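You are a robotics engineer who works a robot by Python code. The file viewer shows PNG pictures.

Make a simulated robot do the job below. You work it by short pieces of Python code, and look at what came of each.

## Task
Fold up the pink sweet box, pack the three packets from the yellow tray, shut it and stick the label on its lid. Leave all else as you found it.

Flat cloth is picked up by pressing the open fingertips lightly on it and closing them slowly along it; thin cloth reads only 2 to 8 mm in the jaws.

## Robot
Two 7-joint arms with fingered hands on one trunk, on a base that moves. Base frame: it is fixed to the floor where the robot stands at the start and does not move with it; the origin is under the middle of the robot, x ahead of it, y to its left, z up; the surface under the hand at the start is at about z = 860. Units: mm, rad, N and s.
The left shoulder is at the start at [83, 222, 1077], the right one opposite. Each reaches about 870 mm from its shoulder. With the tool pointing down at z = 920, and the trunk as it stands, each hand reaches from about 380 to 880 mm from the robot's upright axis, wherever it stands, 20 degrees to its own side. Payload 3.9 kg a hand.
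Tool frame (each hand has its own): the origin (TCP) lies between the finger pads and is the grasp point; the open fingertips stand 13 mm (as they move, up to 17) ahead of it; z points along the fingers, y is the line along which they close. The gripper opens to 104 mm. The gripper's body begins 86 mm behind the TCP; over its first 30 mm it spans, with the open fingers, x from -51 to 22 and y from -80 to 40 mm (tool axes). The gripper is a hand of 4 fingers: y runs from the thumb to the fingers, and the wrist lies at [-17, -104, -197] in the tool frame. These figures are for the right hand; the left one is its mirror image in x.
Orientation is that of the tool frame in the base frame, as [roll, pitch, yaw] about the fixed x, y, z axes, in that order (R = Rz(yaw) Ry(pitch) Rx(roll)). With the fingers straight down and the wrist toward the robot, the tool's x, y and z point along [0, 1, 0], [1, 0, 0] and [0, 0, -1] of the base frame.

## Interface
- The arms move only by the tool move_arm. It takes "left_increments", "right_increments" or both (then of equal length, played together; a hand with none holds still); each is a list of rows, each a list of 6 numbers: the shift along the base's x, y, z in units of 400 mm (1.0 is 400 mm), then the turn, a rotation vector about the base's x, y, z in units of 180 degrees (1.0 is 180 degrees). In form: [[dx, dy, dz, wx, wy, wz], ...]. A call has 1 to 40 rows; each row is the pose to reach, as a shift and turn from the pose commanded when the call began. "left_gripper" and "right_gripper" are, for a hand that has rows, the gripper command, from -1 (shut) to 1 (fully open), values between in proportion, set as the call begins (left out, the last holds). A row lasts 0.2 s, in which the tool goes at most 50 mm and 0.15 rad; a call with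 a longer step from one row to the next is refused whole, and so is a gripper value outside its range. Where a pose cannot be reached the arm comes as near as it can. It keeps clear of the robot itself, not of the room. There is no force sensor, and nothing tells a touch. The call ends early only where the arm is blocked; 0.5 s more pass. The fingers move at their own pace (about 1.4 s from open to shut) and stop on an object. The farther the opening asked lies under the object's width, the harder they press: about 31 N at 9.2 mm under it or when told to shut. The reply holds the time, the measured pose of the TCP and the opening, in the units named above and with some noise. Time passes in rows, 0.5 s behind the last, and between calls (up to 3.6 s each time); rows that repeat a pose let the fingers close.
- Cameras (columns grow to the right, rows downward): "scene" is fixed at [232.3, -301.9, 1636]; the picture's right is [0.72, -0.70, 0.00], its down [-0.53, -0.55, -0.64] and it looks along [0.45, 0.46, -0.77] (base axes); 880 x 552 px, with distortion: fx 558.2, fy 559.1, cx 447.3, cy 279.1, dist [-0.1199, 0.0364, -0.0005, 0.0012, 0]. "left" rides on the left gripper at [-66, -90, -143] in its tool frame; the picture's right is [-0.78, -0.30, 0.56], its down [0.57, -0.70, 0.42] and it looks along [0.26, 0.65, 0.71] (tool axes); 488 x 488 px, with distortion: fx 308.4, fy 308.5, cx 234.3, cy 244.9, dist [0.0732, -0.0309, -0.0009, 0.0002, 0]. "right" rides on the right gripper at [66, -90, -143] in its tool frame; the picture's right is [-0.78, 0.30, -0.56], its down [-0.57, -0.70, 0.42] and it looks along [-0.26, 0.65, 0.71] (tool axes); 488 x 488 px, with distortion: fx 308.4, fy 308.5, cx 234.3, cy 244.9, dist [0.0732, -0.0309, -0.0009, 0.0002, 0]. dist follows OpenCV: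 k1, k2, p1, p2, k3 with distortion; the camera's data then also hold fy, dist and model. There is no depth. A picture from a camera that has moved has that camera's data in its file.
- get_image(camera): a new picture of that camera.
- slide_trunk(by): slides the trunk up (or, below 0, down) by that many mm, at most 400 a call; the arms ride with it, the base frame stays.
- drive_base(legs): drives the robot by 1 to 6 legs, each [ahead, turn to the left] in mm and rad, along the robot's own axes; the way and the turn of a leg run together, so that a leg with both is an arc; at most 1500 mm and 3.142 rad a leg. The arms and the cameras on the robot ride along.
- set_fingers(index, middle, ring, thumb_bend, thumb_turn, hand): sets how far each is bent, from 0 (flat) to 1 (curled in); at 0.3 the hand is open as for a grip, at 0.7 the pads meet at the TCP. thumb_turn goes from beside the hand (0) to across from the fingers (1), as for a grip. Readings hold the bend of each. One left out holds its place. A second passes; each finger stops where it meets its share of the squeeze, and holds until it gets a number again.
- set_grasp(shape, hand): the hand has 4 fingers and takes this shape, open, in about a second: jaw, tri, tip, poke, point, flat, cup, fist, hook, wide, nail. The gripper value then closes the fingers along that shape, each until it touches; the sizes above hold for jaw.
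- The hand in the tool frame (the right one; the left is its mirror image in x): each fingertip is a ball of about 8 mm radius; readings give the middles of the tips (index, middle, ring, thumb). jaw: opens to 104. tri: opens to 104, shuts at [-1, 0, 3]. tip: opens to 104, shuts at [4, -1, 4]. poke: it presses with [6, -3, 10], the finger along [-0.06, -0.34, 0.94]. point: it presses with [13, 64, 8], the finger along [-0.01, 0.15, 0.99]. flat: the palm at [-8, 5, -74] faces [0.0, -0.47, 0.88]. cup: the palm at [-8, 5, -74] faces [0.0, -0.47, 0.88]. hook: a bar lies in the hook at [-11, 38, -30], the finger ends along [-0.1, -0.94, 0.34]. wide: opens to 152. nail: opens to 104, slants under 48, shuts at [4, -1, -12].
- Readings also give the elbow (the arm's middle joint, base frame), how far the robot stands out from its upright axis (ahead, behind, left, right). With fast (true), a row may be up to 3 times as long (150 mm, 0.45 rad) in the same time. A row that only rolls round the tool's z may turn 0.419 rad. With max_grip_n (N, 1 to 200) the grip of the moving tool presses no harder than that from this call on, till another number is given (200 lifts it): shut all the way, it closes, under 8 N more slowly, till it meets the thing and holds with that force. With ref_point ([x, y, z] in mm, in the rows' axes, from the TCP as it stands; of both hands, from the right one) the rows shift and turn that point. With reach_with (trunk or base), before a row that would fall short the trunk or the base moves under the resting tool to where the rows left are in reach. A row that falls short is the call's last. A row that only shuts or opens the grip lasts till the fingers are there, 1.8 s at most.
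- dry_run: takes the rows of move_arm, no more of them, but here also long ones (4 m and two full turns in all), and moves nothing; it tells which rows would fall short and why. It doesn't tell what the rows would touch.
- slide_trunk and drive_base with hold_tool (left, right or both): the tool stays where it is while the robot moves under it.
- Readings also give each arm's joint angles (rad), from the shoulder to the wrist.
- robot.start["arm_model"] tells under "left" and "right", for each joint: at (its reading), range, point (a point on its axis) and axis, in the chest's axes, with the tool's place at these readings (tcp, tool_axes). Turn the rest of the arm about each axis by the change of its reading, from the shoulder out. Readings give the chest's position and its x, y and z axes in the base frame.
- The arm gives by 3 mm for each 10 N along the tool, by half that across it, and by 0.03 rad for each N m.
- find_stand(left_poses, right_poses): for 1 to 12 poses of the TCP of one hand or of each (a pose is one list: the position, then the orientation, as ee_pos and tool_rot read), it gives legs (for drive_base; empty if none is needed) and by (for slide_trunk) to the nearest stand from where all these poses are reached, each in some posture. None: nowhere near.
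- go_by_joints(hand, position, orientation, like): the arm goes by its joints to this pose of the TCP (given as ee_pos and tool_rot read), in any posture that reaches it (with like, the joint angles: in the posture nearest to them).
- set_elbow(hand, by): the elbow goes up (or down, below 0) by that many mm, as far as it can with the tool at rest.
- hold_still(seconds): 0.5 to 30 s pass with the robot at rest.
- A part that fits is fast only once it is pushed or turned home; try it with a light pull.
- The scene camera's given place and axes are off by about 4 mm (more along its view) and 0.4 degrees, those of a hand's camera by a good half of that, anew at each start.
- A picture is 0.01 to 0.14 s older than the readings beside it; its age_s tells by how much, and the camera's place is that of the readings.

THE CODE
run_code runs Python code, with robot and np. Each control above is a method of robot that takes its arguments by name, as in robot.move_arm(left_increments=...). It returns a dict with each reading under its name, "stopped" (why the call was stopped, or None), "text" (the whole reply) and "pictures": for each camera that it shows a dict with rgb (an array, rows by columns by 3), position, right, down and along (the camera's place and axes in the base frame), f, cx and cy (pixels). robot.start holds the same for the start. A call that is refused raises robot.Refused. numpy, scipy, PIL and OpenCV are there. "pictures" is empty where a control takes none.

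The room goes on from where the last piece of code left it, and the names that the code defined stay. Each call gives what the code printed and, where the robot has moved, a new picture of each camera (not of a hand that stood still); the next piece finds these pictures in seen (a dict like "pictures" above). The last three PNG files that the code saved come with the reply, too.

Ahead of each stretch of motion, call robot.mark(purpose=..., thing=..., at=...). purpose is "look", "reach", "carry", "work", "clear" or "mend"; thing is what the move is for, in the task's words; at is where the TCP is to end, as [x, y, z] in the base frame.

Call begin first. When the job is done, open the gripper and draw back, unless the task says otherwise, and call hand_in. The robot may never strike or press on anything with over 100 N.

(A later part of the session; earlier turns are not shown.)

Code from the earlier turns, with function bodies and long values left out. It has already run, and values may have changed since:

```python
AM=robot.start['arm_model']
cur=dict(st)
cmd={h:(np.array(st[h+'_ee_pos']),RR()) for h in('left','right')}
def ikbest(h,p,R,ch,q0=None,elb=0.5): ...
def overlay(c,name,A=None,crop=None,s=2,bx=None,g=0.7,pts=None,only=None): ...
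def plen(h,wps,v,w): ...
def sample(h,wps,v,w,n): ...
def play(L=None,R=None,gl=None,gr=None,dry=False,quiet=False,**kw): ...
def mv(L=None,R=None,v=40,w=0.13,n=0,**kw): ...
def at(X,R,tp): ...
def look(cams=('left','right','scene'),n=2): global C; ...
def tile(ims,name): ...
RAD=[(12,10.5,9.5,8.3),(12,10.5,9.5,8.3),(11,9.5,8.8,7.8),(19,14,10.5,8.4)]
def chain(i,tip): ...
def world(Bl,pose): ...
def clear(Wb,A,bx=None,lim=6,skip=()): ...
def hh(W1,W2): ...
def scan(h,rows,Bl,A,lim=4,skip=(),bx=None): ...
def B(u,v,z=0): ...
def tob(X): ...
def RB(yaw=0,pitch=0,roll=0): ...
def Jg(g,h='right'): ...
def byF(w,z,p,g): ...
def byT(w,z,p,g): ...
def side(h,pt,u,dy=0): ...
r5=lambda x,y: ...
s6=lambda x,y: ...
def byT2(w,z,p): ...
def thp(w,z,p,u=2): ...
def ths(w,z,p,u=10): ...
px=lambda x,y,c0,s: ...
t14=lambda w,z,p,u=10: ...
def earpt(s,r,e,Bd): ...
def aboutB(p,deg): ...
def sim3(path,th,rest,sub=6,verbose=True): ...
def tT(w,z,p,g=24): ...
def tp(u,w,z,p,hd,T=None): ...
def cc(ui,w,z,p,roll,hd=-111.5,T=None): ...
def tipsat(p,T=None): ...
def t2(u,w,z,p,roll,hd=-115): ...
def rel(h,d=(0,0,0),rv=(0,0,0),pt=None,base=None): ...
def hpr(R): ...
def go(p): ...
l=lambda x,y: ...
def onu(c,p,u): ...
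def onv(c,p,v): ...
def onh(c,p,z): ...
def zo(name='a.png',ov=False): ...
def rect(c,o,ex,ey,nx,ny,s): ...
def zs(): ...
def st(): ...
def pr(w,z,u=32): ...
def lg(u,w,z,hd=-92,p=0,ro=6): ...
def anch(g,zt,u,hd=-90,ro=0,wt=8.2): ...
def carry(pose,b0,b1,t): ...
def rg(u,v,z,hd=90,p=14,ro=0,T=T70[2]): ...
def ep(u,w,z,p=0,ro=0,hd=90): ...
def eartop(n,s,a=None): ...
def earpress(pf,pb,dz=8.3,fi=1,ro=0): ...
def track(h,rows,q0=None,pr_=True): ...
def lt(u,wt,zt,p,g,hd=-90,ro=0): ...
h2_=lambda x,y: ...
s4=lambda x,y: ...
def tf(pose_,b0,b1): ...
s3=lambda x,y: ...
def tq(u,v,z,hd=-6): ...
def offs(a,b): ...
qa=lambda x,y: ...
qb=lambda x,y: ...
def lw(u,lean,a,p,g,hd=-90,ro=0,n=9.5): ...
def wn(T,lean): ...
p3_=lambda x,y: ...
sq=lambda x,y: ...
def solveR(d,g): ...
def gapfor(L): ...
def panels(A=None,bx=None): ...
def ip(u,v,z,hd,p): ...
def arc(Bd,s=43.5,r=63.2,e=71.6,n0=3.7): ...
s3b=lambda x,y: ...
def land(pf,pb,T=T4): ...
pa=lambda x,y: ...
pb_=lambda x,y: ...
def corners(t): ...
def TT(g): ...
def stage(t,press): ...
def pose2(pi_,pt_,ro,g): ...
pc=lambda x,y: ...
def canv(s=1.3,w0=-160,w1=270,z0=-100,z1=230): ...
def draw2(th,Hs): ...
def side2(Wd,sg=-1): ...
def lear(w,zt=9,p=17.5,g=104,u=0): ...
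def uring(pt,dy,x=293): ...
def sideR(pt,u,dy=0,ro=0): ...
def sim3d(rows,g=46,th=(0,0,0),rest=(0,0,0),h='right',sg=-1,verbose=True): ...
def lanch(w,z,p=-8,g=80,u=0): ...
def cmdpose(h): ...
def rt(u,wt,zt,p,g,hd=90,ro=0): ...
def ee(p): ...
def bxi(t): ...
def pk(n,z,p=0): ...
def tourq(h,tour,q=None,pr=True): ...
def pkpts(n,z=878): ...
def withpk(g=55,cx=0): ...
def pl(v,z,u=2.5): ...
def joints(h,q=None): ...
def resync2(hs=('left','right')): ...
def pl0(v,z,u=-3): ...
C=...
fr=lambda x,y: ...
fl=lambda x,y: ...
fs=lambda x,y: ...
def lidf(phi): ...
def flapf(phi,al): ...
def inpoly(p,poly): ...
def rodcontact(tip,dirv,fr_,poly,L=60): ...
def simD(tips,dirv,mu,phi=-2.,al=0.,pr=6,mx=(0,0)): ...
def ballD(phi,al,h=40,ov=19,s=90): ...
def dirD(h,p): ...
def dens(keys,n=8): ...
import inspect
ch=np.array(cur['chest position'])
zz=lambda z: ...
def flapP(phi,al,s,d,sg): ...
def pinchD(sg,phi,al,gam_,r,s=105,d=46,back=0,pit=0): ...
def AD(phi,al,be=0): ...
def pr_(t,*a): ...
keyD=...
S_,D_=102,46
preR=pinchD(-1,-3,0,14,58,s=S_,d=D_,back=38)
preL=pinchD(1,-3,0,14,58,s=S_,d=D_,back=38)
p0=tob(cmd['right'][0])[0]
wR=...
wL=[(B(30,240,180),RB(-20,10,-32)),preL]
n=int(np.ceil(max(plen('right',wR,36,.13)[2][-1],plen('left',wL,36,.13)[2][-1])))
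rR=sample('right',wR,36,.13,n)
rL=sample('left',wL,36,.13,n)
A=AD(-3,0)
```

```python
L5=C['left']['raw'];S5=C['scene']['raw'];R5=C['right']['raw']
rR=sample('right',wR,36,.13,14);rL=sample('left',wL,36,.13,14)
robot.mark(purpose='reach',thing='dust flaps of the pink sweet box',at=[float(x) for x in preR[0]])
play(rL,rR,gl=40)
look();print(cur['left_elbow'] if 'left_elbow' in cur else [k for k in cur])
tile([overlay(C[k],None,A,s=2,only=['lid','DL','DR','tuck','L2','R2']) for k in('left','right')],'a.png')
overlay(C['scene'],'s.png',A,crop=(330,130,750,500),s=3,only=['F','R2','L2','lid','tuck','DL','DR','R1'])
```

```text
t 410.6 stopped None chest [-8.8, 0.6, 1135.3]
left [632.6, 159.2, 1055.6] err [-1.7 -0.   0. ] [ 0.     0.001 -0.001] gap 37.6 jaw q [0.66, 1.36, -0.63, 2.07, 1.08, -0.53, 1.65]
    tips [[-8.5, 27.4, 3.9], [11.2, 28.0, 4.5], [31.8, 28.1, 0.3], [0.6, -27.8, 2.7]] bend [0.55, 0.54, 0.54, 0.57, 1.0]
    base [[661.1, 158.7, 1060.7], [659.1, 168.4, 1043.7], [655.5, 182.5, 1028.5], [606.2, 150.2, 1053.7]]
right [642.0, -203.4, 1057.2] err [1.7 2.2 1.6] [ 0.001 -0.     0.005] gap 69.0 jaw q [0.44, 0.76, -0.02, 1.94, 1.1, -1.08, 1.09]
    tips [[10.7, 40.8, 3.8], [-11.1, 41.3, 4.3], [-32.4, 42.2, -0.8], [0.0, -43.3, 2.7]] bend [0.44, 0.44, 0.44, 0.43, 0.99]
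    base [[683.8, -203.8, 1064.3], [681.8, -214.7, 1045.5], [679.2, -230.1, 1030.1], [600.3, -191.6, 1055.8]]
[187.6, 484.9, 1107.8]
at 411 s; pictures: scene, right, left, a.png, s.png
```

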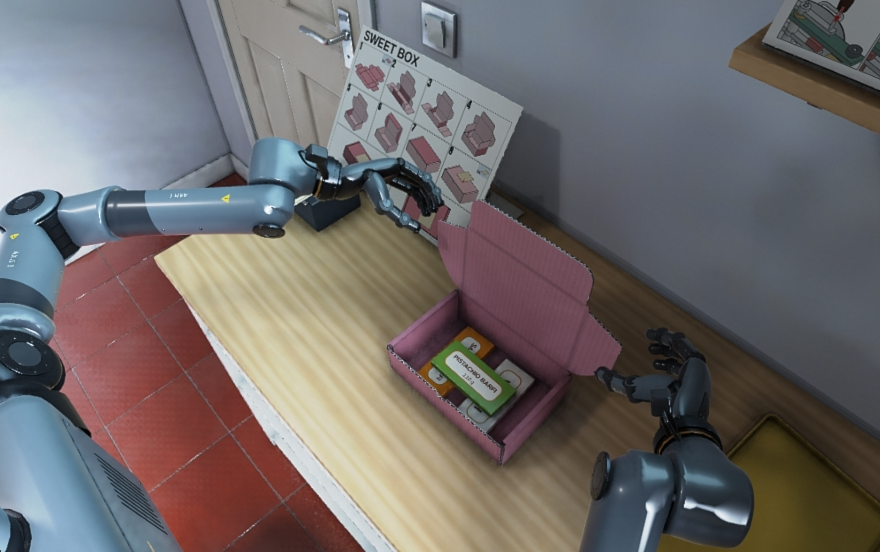

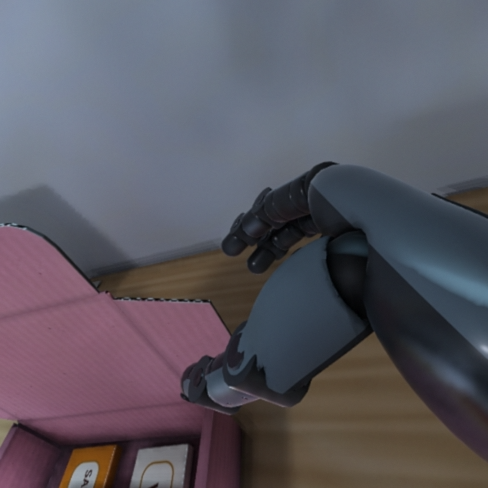

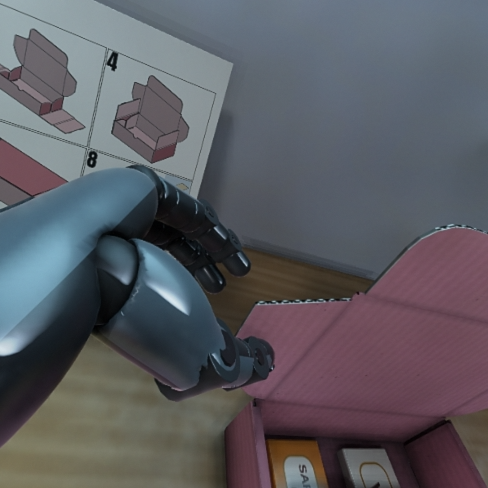

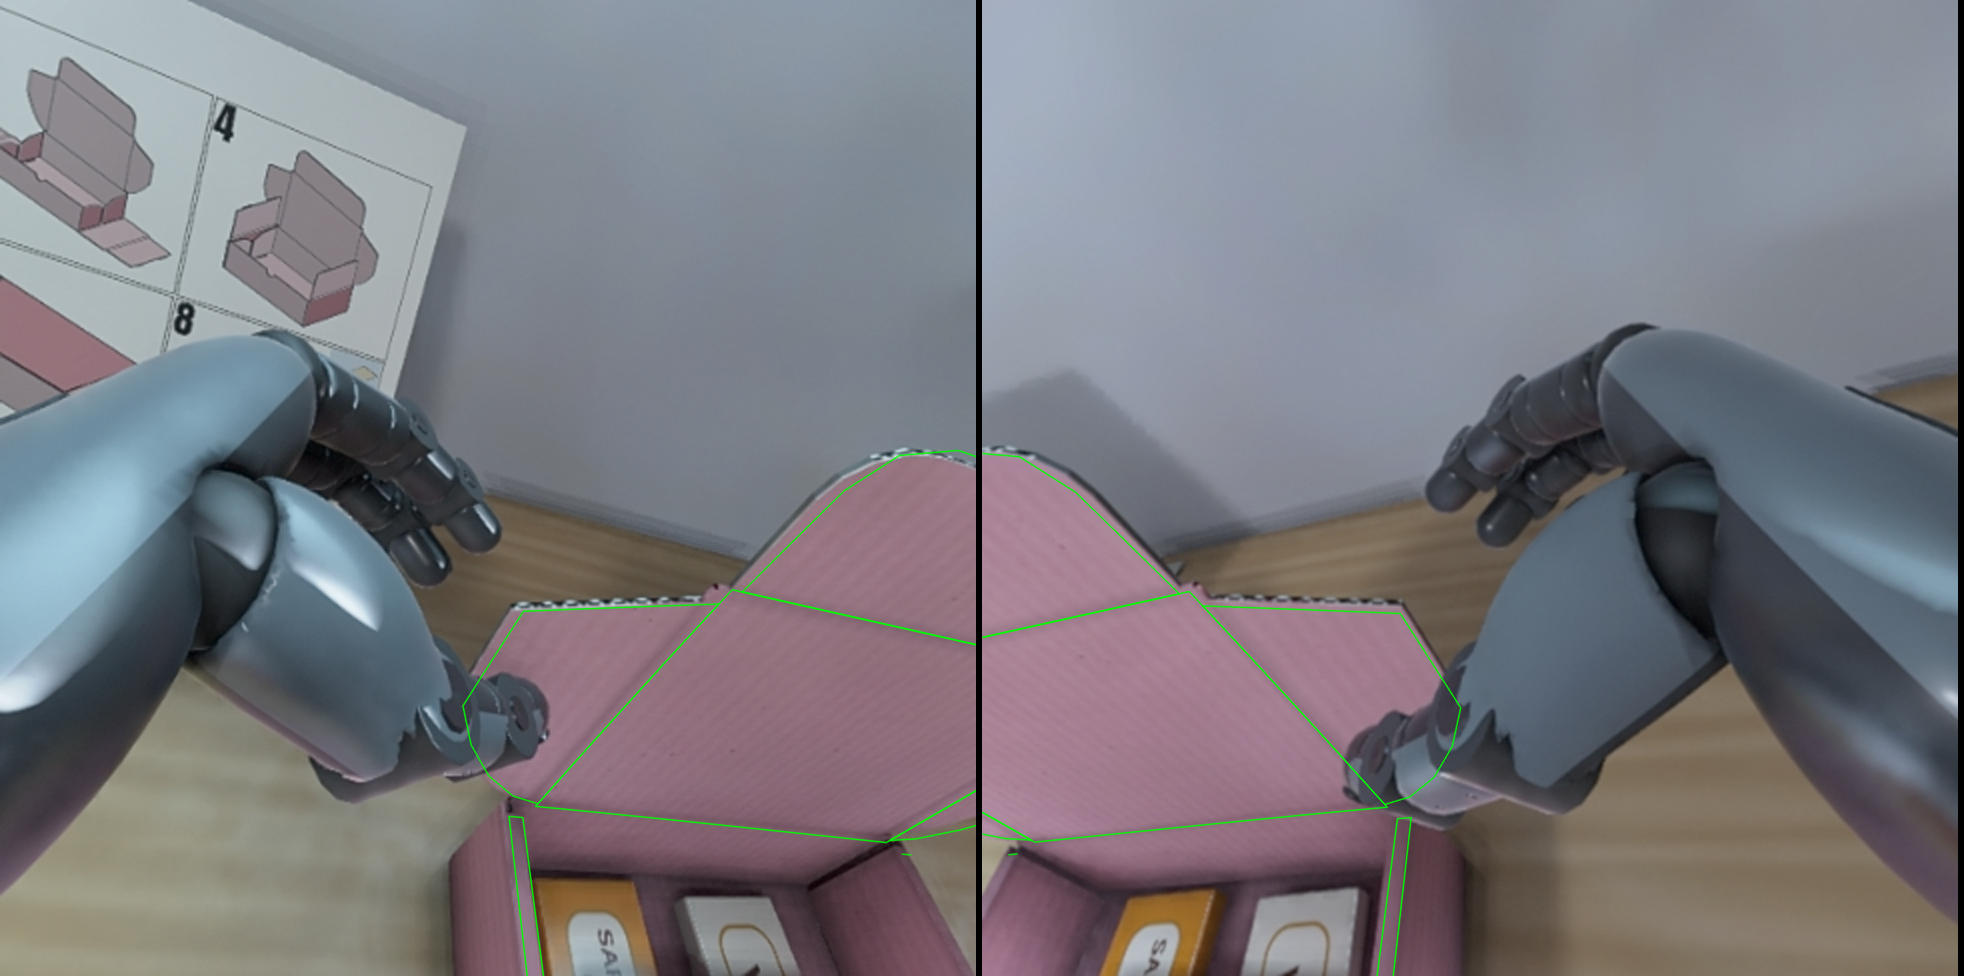

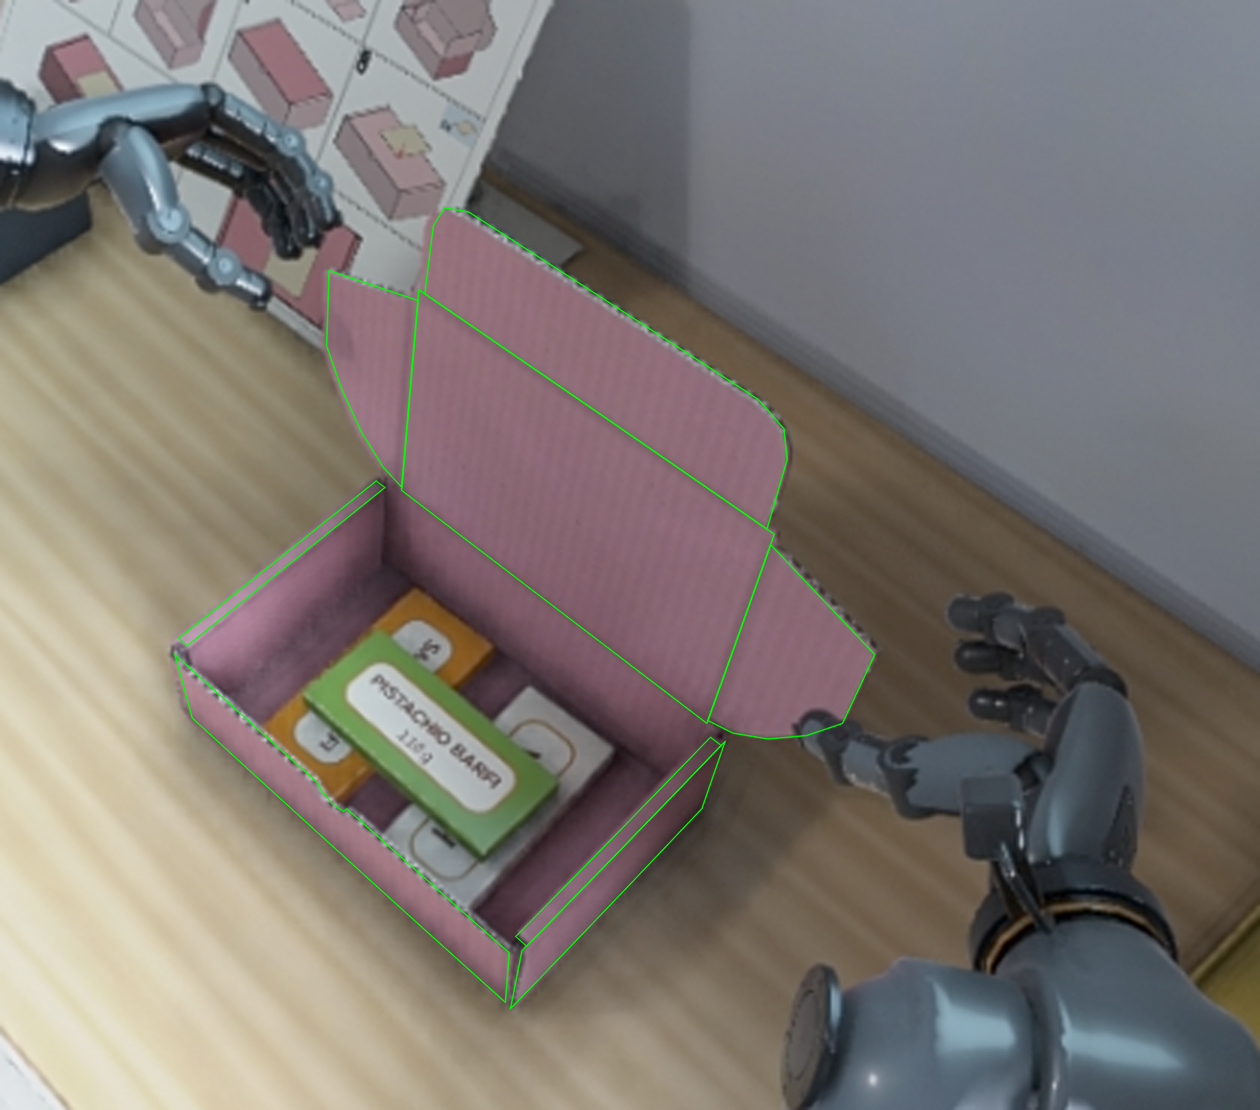

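```python
ch=np.array(cur['chest position'])
keyD=[(-3,0,14,58),(-2,14,22,59),(0,30,31,60),(2,50,43,62),(5,70,54,64),(10,86,62,67),(18,94,65,71),(27,94,65,76),(35,92,65,80),(42,88,65,84)]
KD=dens(keyD,2)
swL=[pinchD(1,*k,s=S_,d=D_) for k in KD];swR=[pinchD(-1,*k,s=S_,d=D_) for k in KD]
for h in('left','right'):
    p,R,rs,t=cmdpose(h);print(h,(p-cmd[h][0]).round(1),(np.array(cur[h+'_ee_pos'])-p).round(1))
play(swL,swR,dry=True)
track('left',swL[::2]);track('right',swR[::2]);print(cur['left_elbow'],cur['right_elbow'])
```

```text
left [ 0.1 -0.2  0.2] [-1.8  0.1 -0.2]
right [ 0.2 -0.1  0.1] [1.6 2.3 1.5]
every row is in reach
0 [ 0.68  1.22 -0.68  2.03  0.91 -0.58  1.72] 0.0 0.0
1 [ 0.56  1.15 -0.6   2.13  0.61 -0.72  1.96] 0.0 0.0
2 [ 0.49  1.06 -0.58  2.21  0.35 -0.92  2.16] 0.0 0.0
3 [ 0.49  0.93 -0.66  2.27  0.06 -1.19  2.36] 0.0 0.0
4 [ 0.54  0.79 -0.79  2.26 -0.16 -1.46  2.49] 0.0 0.0
5 [ 0.57  0.67 -0.89  2.22 -0.34 -1.62  2.6 ] 0.0 0.0
6 [ 0.54  0.64 -0.96  2.19 -0.48 -1.65  2.69] 0.0 0.0
7 [ 0.49  0.67 -1.02  2.19 -0.61 -1.6   2.81] 0.0 0.0
8 [ 0.44  0.69 -1.06  2.17 -0.71 -1.55  2.91] 0.0 0.0
9 [ 0.36  0.68 -1.05  2.13 -0.84 -1.48  2.99] 0.0 0.0
0 [ 0.44  0.71 -0.1   1.95  1.01 -1.04  1.13] 0.0 0.0
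1 [ 0.36  0.65 -0.11  2.07  0.77 -1.06  1.32] 0.0 0.0
2 [ 0.29  0.57 -0.15  2.18  0.48 -1.11  1.51] 0.0 0.0
3 [ 0.24  0.45 -0.26  2.25  0.09 -1.2   1.73] 0.0 0.0
4 [ 0.22  0.35 -0.4   2.26 -0.26 -1.3   1.92] 0.0 0.0
5 [ 0.2   0.28 -0.51  2.23 -0.52 -1.34  2.08] 0.0 0.0
6 [ 0.13  0.27 -0.58  2.22 -0.68 -1.29  2.21] 0.0 0.0
7 [ 0.03  0.31 -0.6   2.21 -0.79 -1.16  2.36] 0.0 0.0
8 [-0.04  0.33 -0.61  2.19 -0.9  -1.05  2.5 ] 0.0 0.0
9 [-0.1   0.36 -0.61  2.16 -1.01 -0.96  2.67] 0.0 0.0
[187.6, 484.9, 1107.8] [204.7, -411.1, 958.9]
at 411 s; pictures: scene
```

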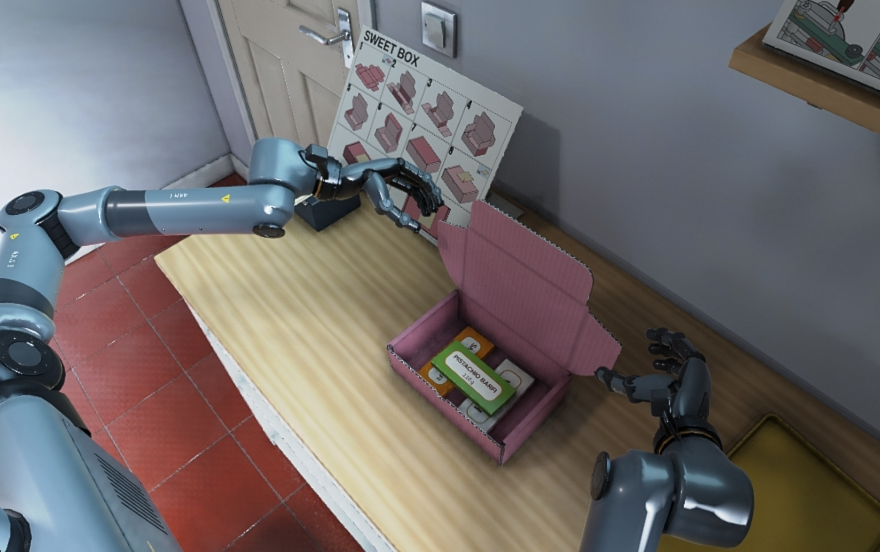

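```python
robot.mark(purpose='reach',thing='dust flaps of the pink sweet box',at=[float(x) for x in swR[0][0]])
mv([swL[0]],[swR[0]],n=3,gl=26,gr=26,quiet=True)
play([swL[0]],[swR[0]],gl=0,gr=0,max_grip_n=5)
look()
tile([overlay(C[k],None,A,s=2,only=['lid','DL','DR','tuck','L2','R2']) for k in('left','right')],'a.png')
overlay(C['scene'],'s.png',A,crop=(330,130,750,500),s=3,only=['F','R2','L2','lid','tuck','DL','DR','R1'])
```

```text
t 414.2 stopped None chest [-8.4, 0.6, 1135.3]
left [641.4, 125.1, 1034.7] err [-1.2 -3.  -0.8] [ 0.     0.001 -0.001] gap 0.3 jaw q [0.67, 1.22, -0.67, 2.04, 0.91, -0.58, 1.72]
    tips [[-7.3, 4.6, 3.0], [10.3, 6.3, 3.5], [30.1, 9.0, -0.2], [0.1, -10.8, 3.5]] bend [0.71, 0.7, 0.69, 0.69, 1.0]
    base [[647.5, 120.1, 1039.3], [646.8, 129.1, 1024.1], [645.9, 143.0, 1009.3], [631.7, 119.5, 1032.8]]
right [648.6, -173.9, 1034.3] err [ 1.1  0.3 -1.2] [ 0.001 -0.     0.005] gap 0.2 jaw q [0.44, 0.71, -0.1, 1.95, 1.0, -1.04, 1.13]
    tips [[7.0, 4.6, 3.5], [-10.8, 6.7, 4.0], [-30.5, 7.0, -0.2], [0.0, -10.0, 3.0]] bend [0.7, 0.7, 0.7, 0.68, 1.0]
    base [[654.6, -168.4, 1038.4], [654.6, -177.6, 1023.0], [651.8, -191.4, 1008.5], [639.4, -169.2, 1032.7]]
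at 414 s; pictures: scene, right, left, a.png, s.png
```

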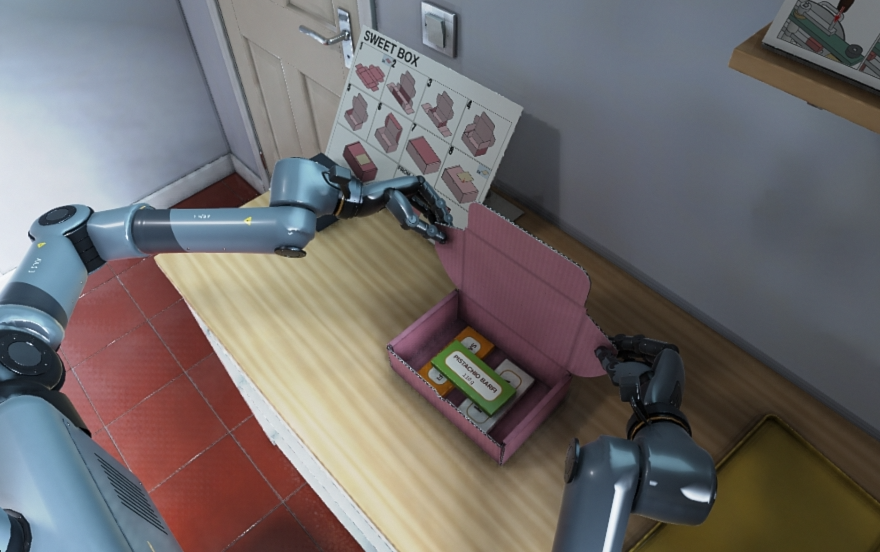

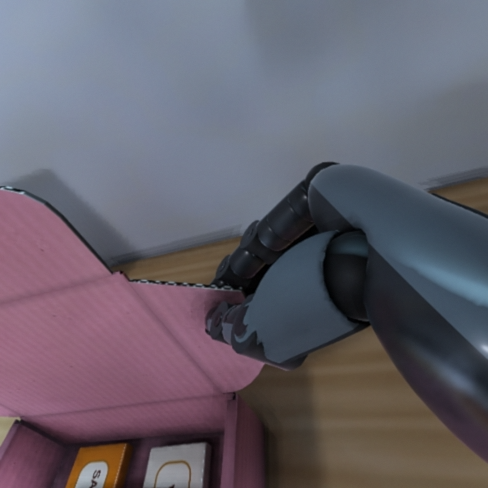

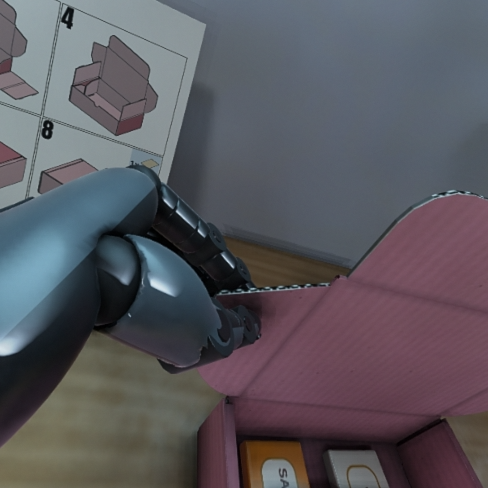

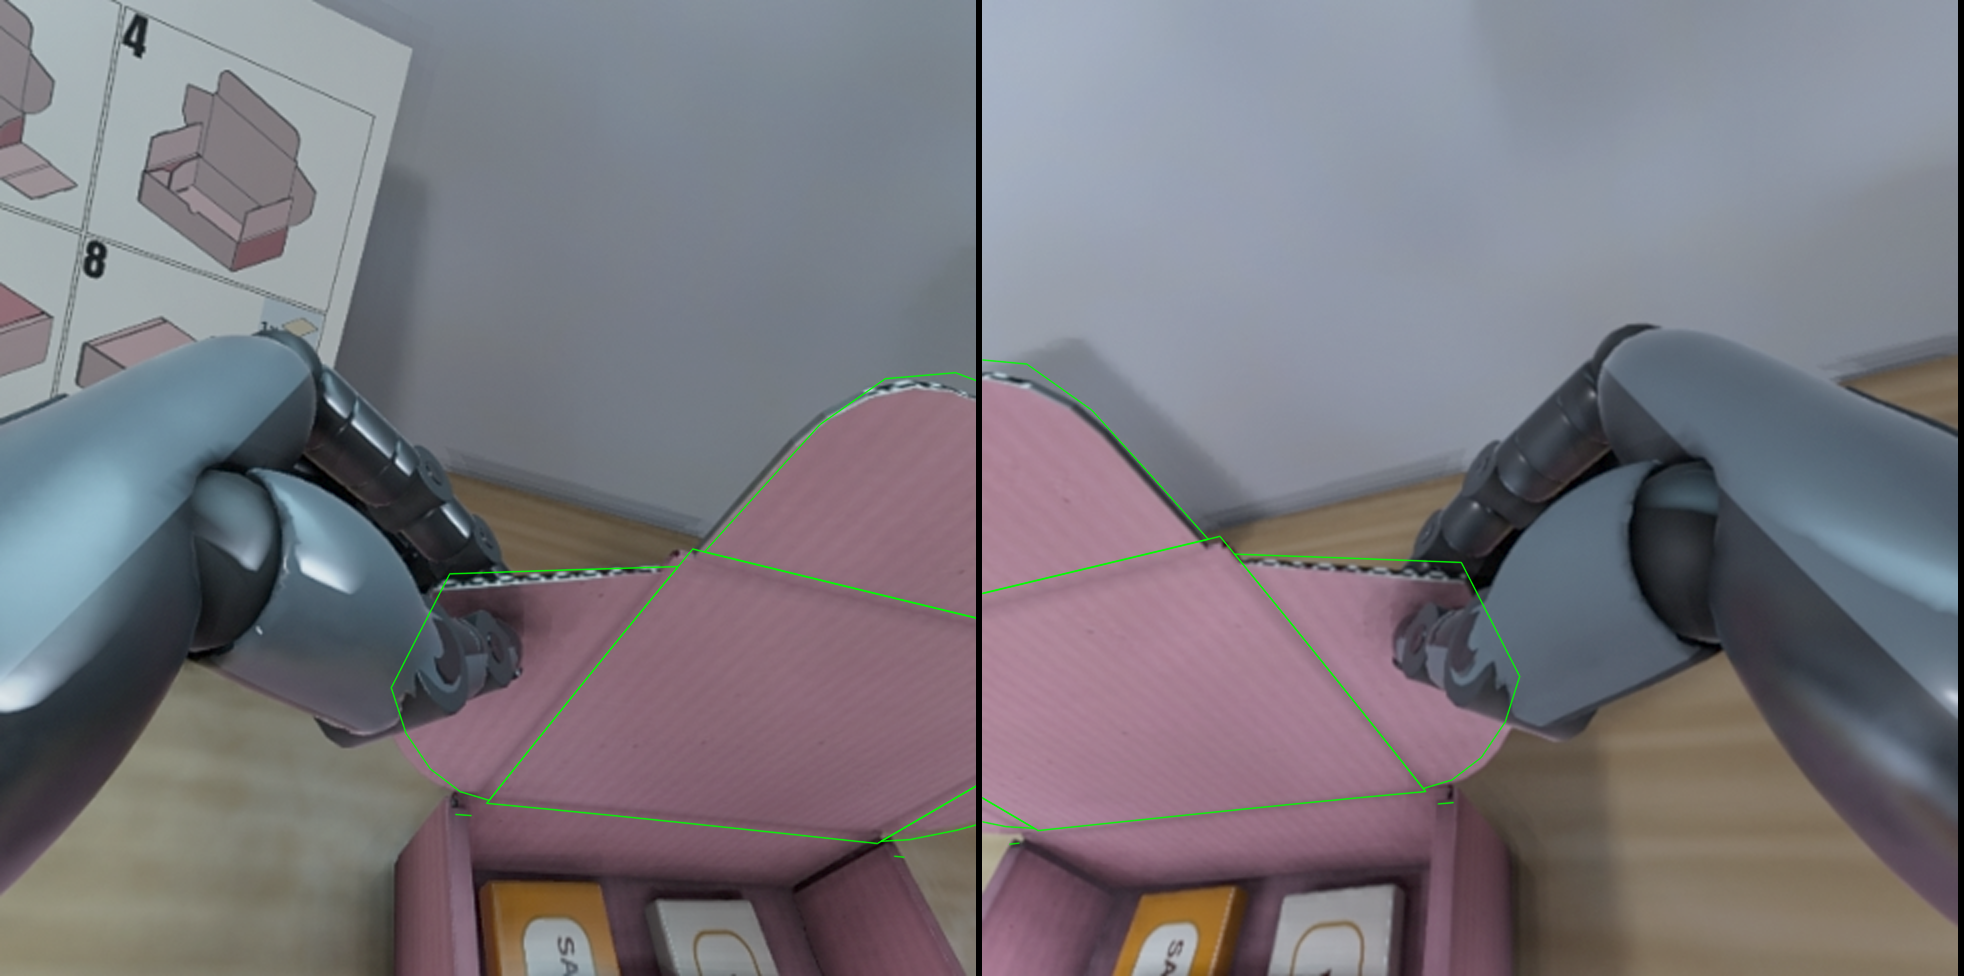

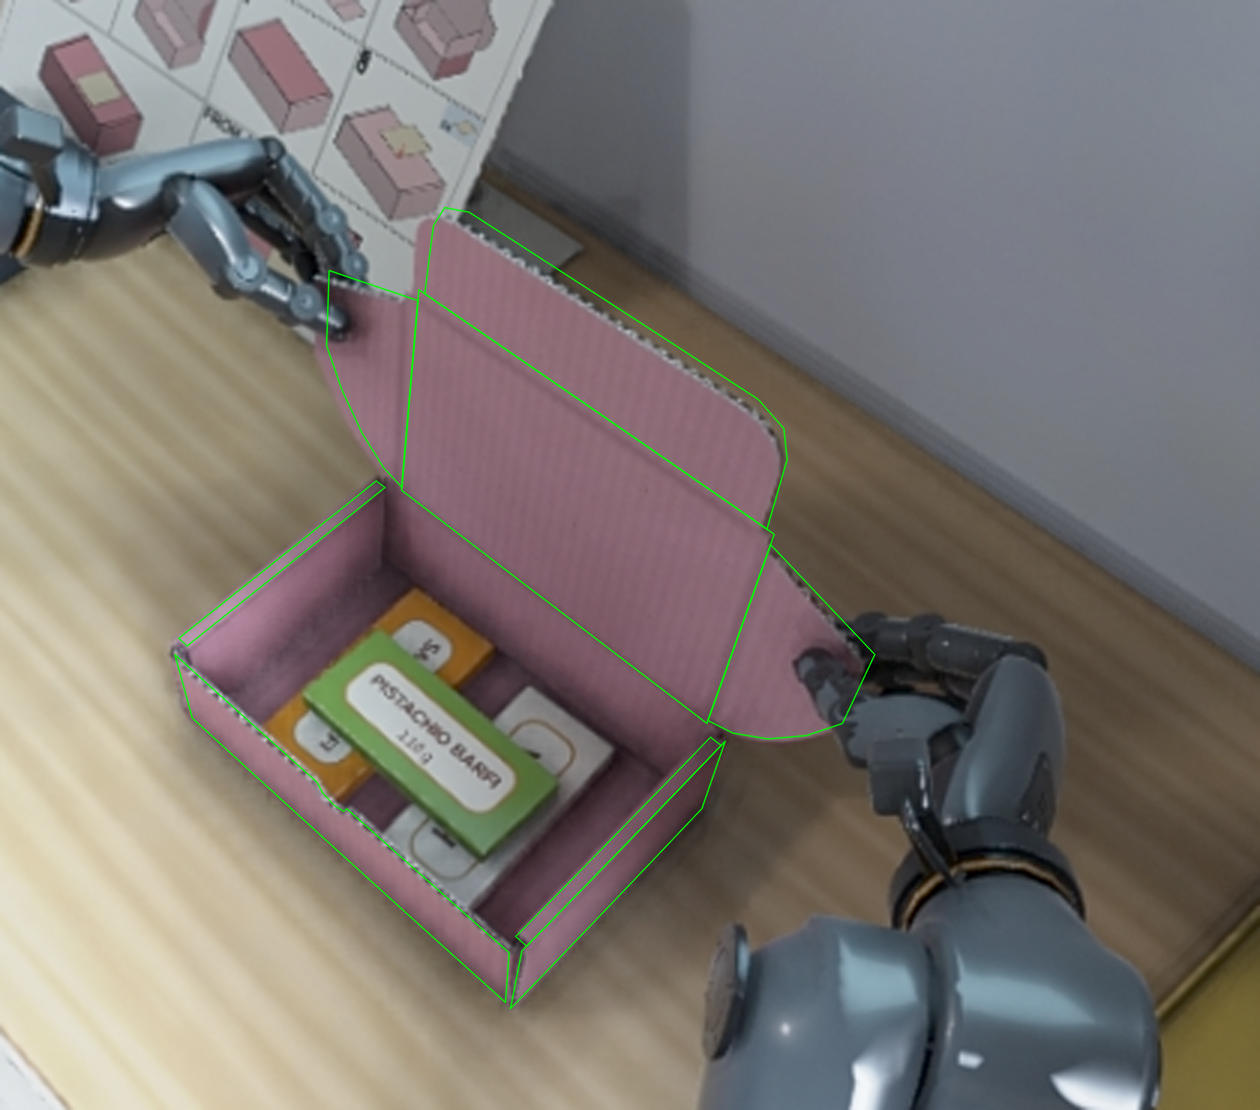

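```python
def pinch2(sg,phi,al,gam_,r,back=0):
    R=RB(sg*gam_,0,-sg*r);return at(flapP(phi,al,102.3,{1:43.5,-1:45}[sg],sg),R,[sg*0.5,-2.0,3.3+back])
KD=dens(keyD,2)
swL=[pinch2(1,*k) for k in KD];swR=[pinch2(-1,*k) for k in KD]
print(KD[12],(swL[1][0]-cmd['left'][0]).round(1),(swR[1][0]-cmd['right'][0]).round(1))
robot.mark(purpose='work',thing='fold the dust flaps in',at=[float(x) for x in swR[12][0]])
play(swL[1:13],swR[1:13])
look();A=AD(*KD[12][:2])
def views(only=('lid','DL','DR','tuck','L2','R2','F')):
    tile([overlay(C[k],None,A,s=2,only=only) for k in('left','right')],'a.png')
    overlay(C['scene'],'s.png',A,crop=(330,180,650,480),s=4,only=list(only)+['R1'])
views()
```

```text
[18. 94. 65. 71.] [-4.4 -2.2  0. ] [-4.7  0.6  0. ]
t 417.1 stopped None chest [-9.3, 0.9, 1132.4]
left [561.8, 82.8, 1019.2] err [-2.2  4.3  2.9] [-0.004 -0.009  0.011] gap 1.1 jaw q [0.52, 0.63, -0.92, 2.2, -0.49, -1.64, 2.67]
    tips [[-7.6, 8.2, 4.6], [11.2, 7.0, 4.3], [29.5, 7.6, 0.0], [0.1, -10.8, 3.5]] bend [0.69, 0.7, 0.7, 0.68, 1.0]
    base [[571.3, 87.6, 1025.0], [565.1, 89.0, 1007.2], [556.3, 93.5, 991.2], [560.5, 71.6, 1018.0]]
right [563.0, -129.3, 1021.0] err [-2.9 -2.2  5.1] [ 0.001 -0.012 -0.01 ] gap 0.1 jaw q [0.15, 0.3, -0.58, 2.22, -0.67, -1.31, 2.23]
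    tips [[6.2, 6.6, 5.0], [-10.8, 6.5, 3.7], [-29.7, 6.3, -0.6], [0.4, -10.9, 2.5]] bend [0.69, 0.71, 0.71, 0.69, 1.0]
    base [[571.9, -132.4, 1025.3], [565.9, -135.2, 1009.6], [556.8, -139.4, 993.0], [560.6, -118.4, 1020.5]]
at 417 s; pictures: scene, right, left, a.png, s.png
```

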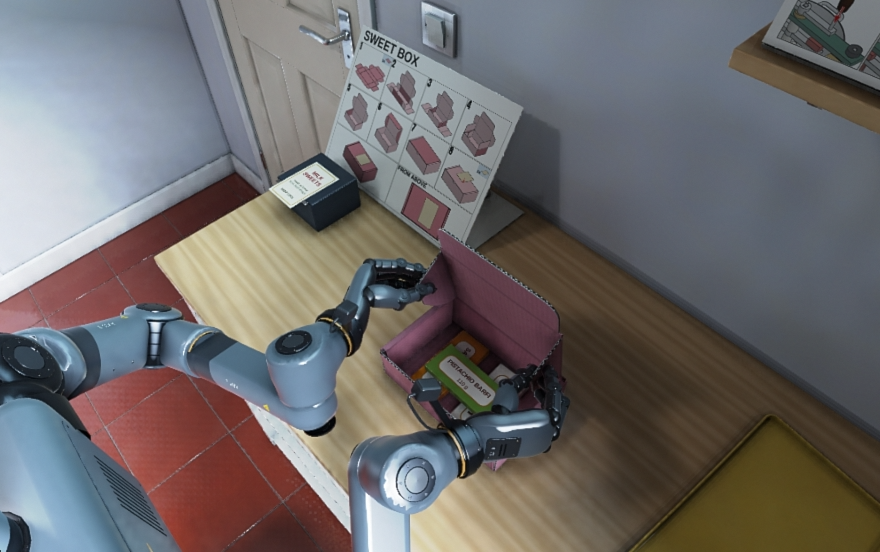

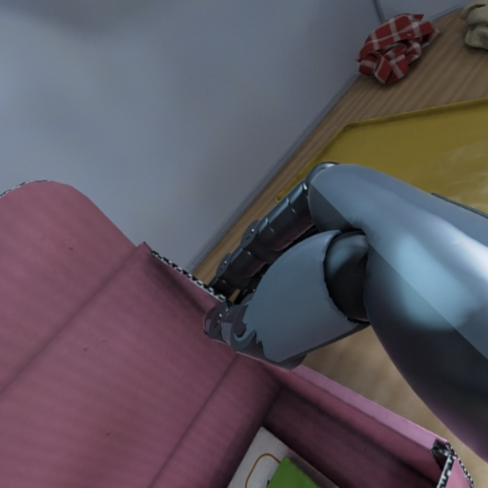

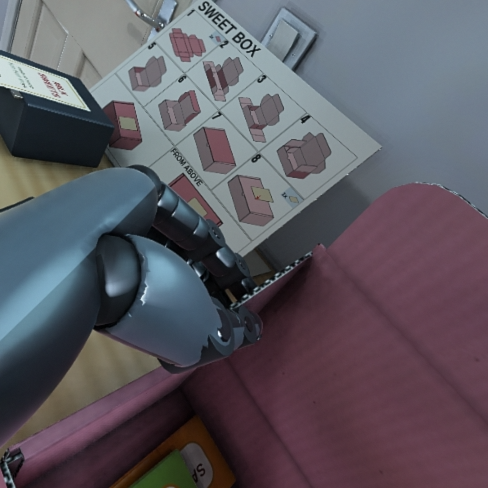

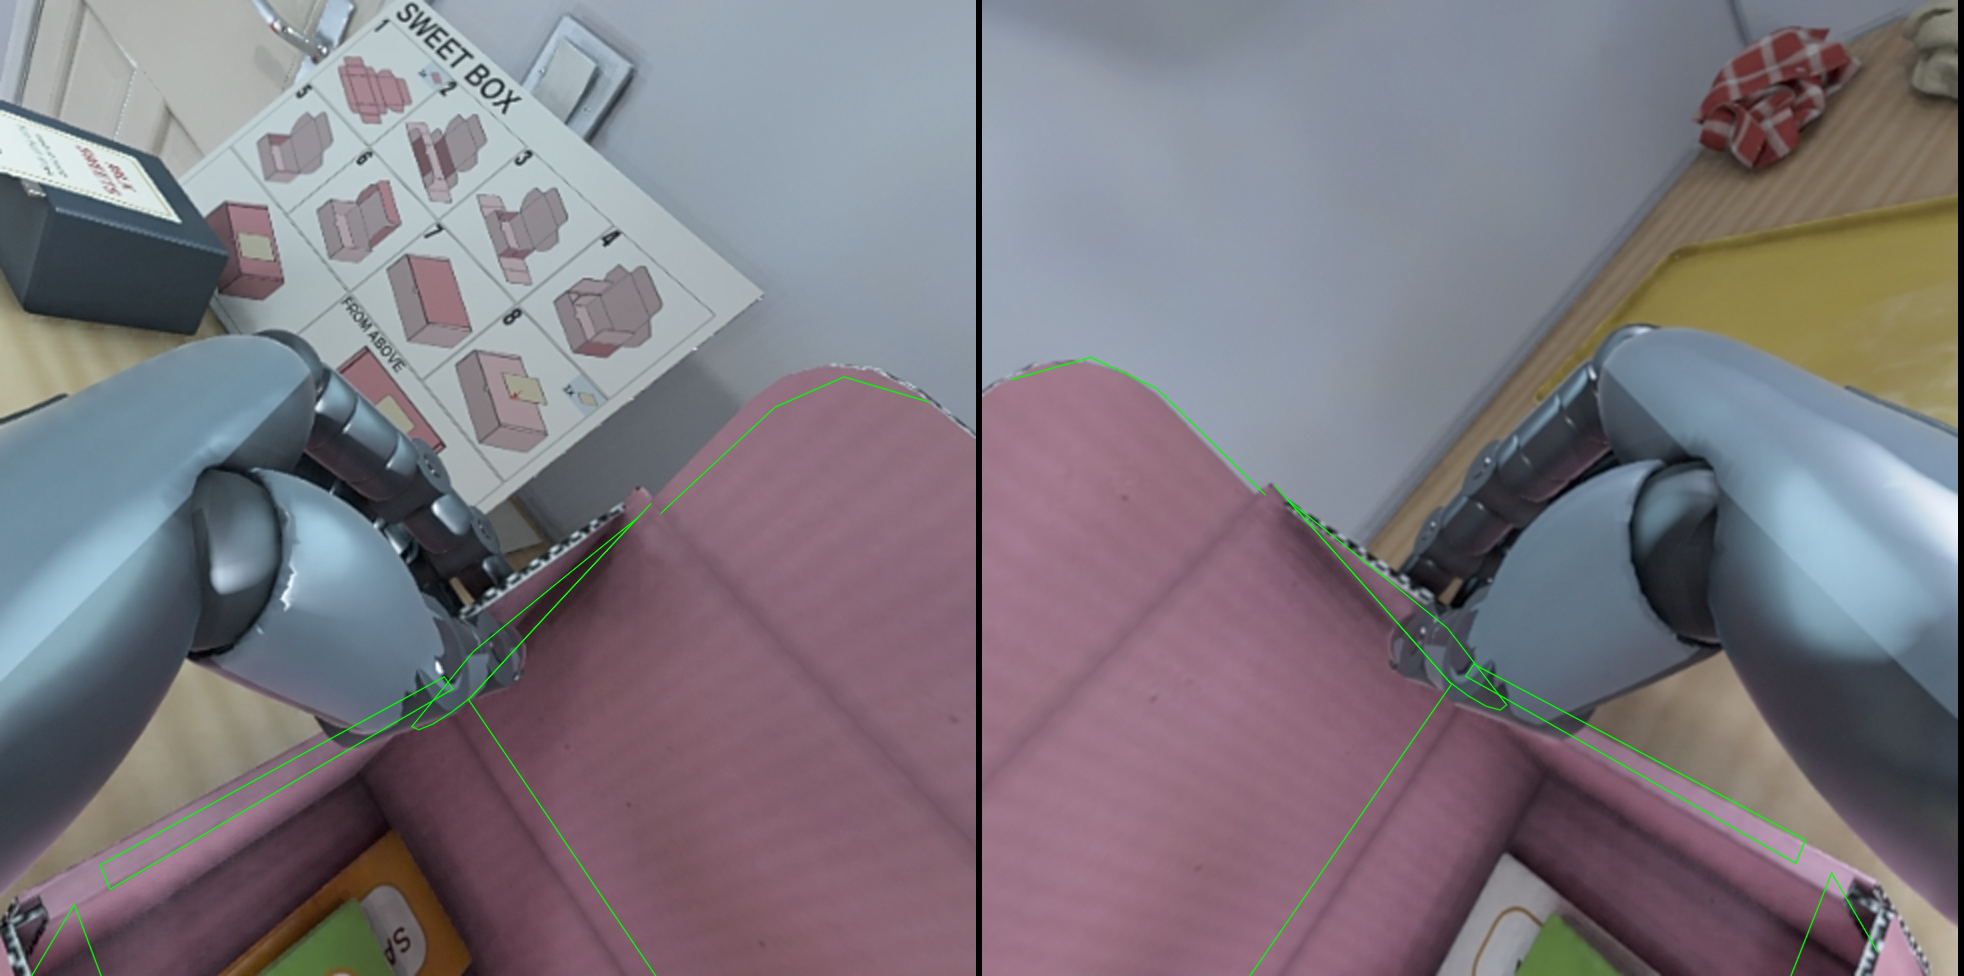

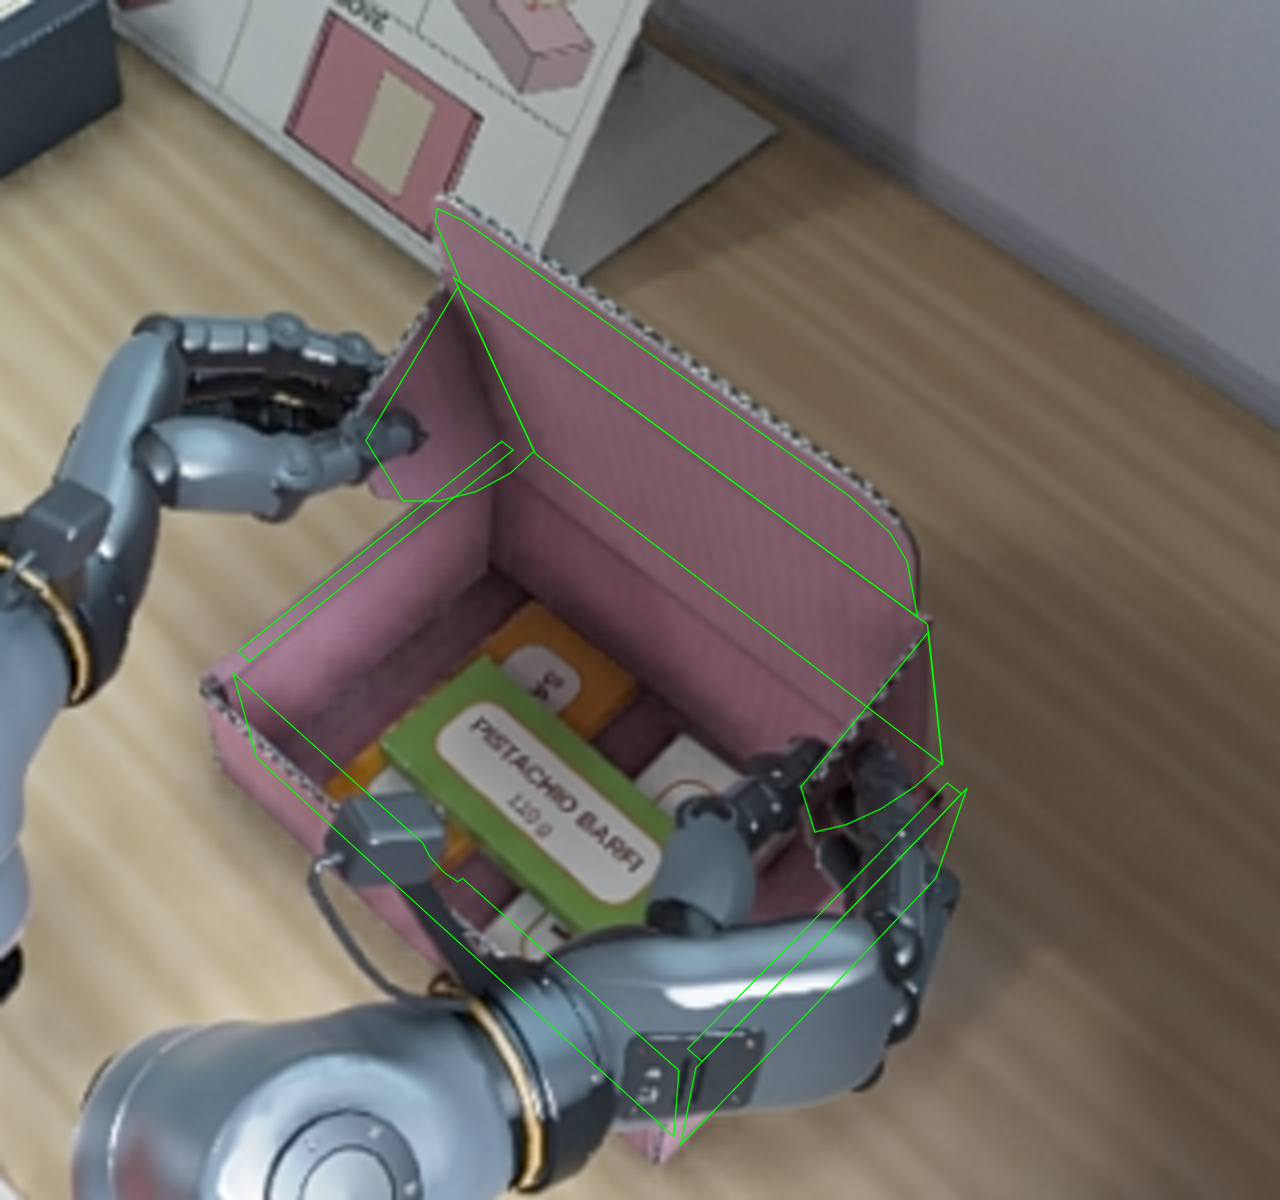

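```python
overlay(C['scene'],'s.png',None,crop=(370,215,580,480),s=6,g=0.6)
tile([overlay(C['left'],None,None,crop=(0,160,488,488),s=2,g=0.6),overlay(C['right'],None,None,crop=(0,160,488,488),s=2,g=0.6)],'a.png')
S6=C['scene']['raw'];L6=C['left']['raw'];R6=C['right']['raw']
```

```text
at 417 s; pictures: s.png, a.png
```

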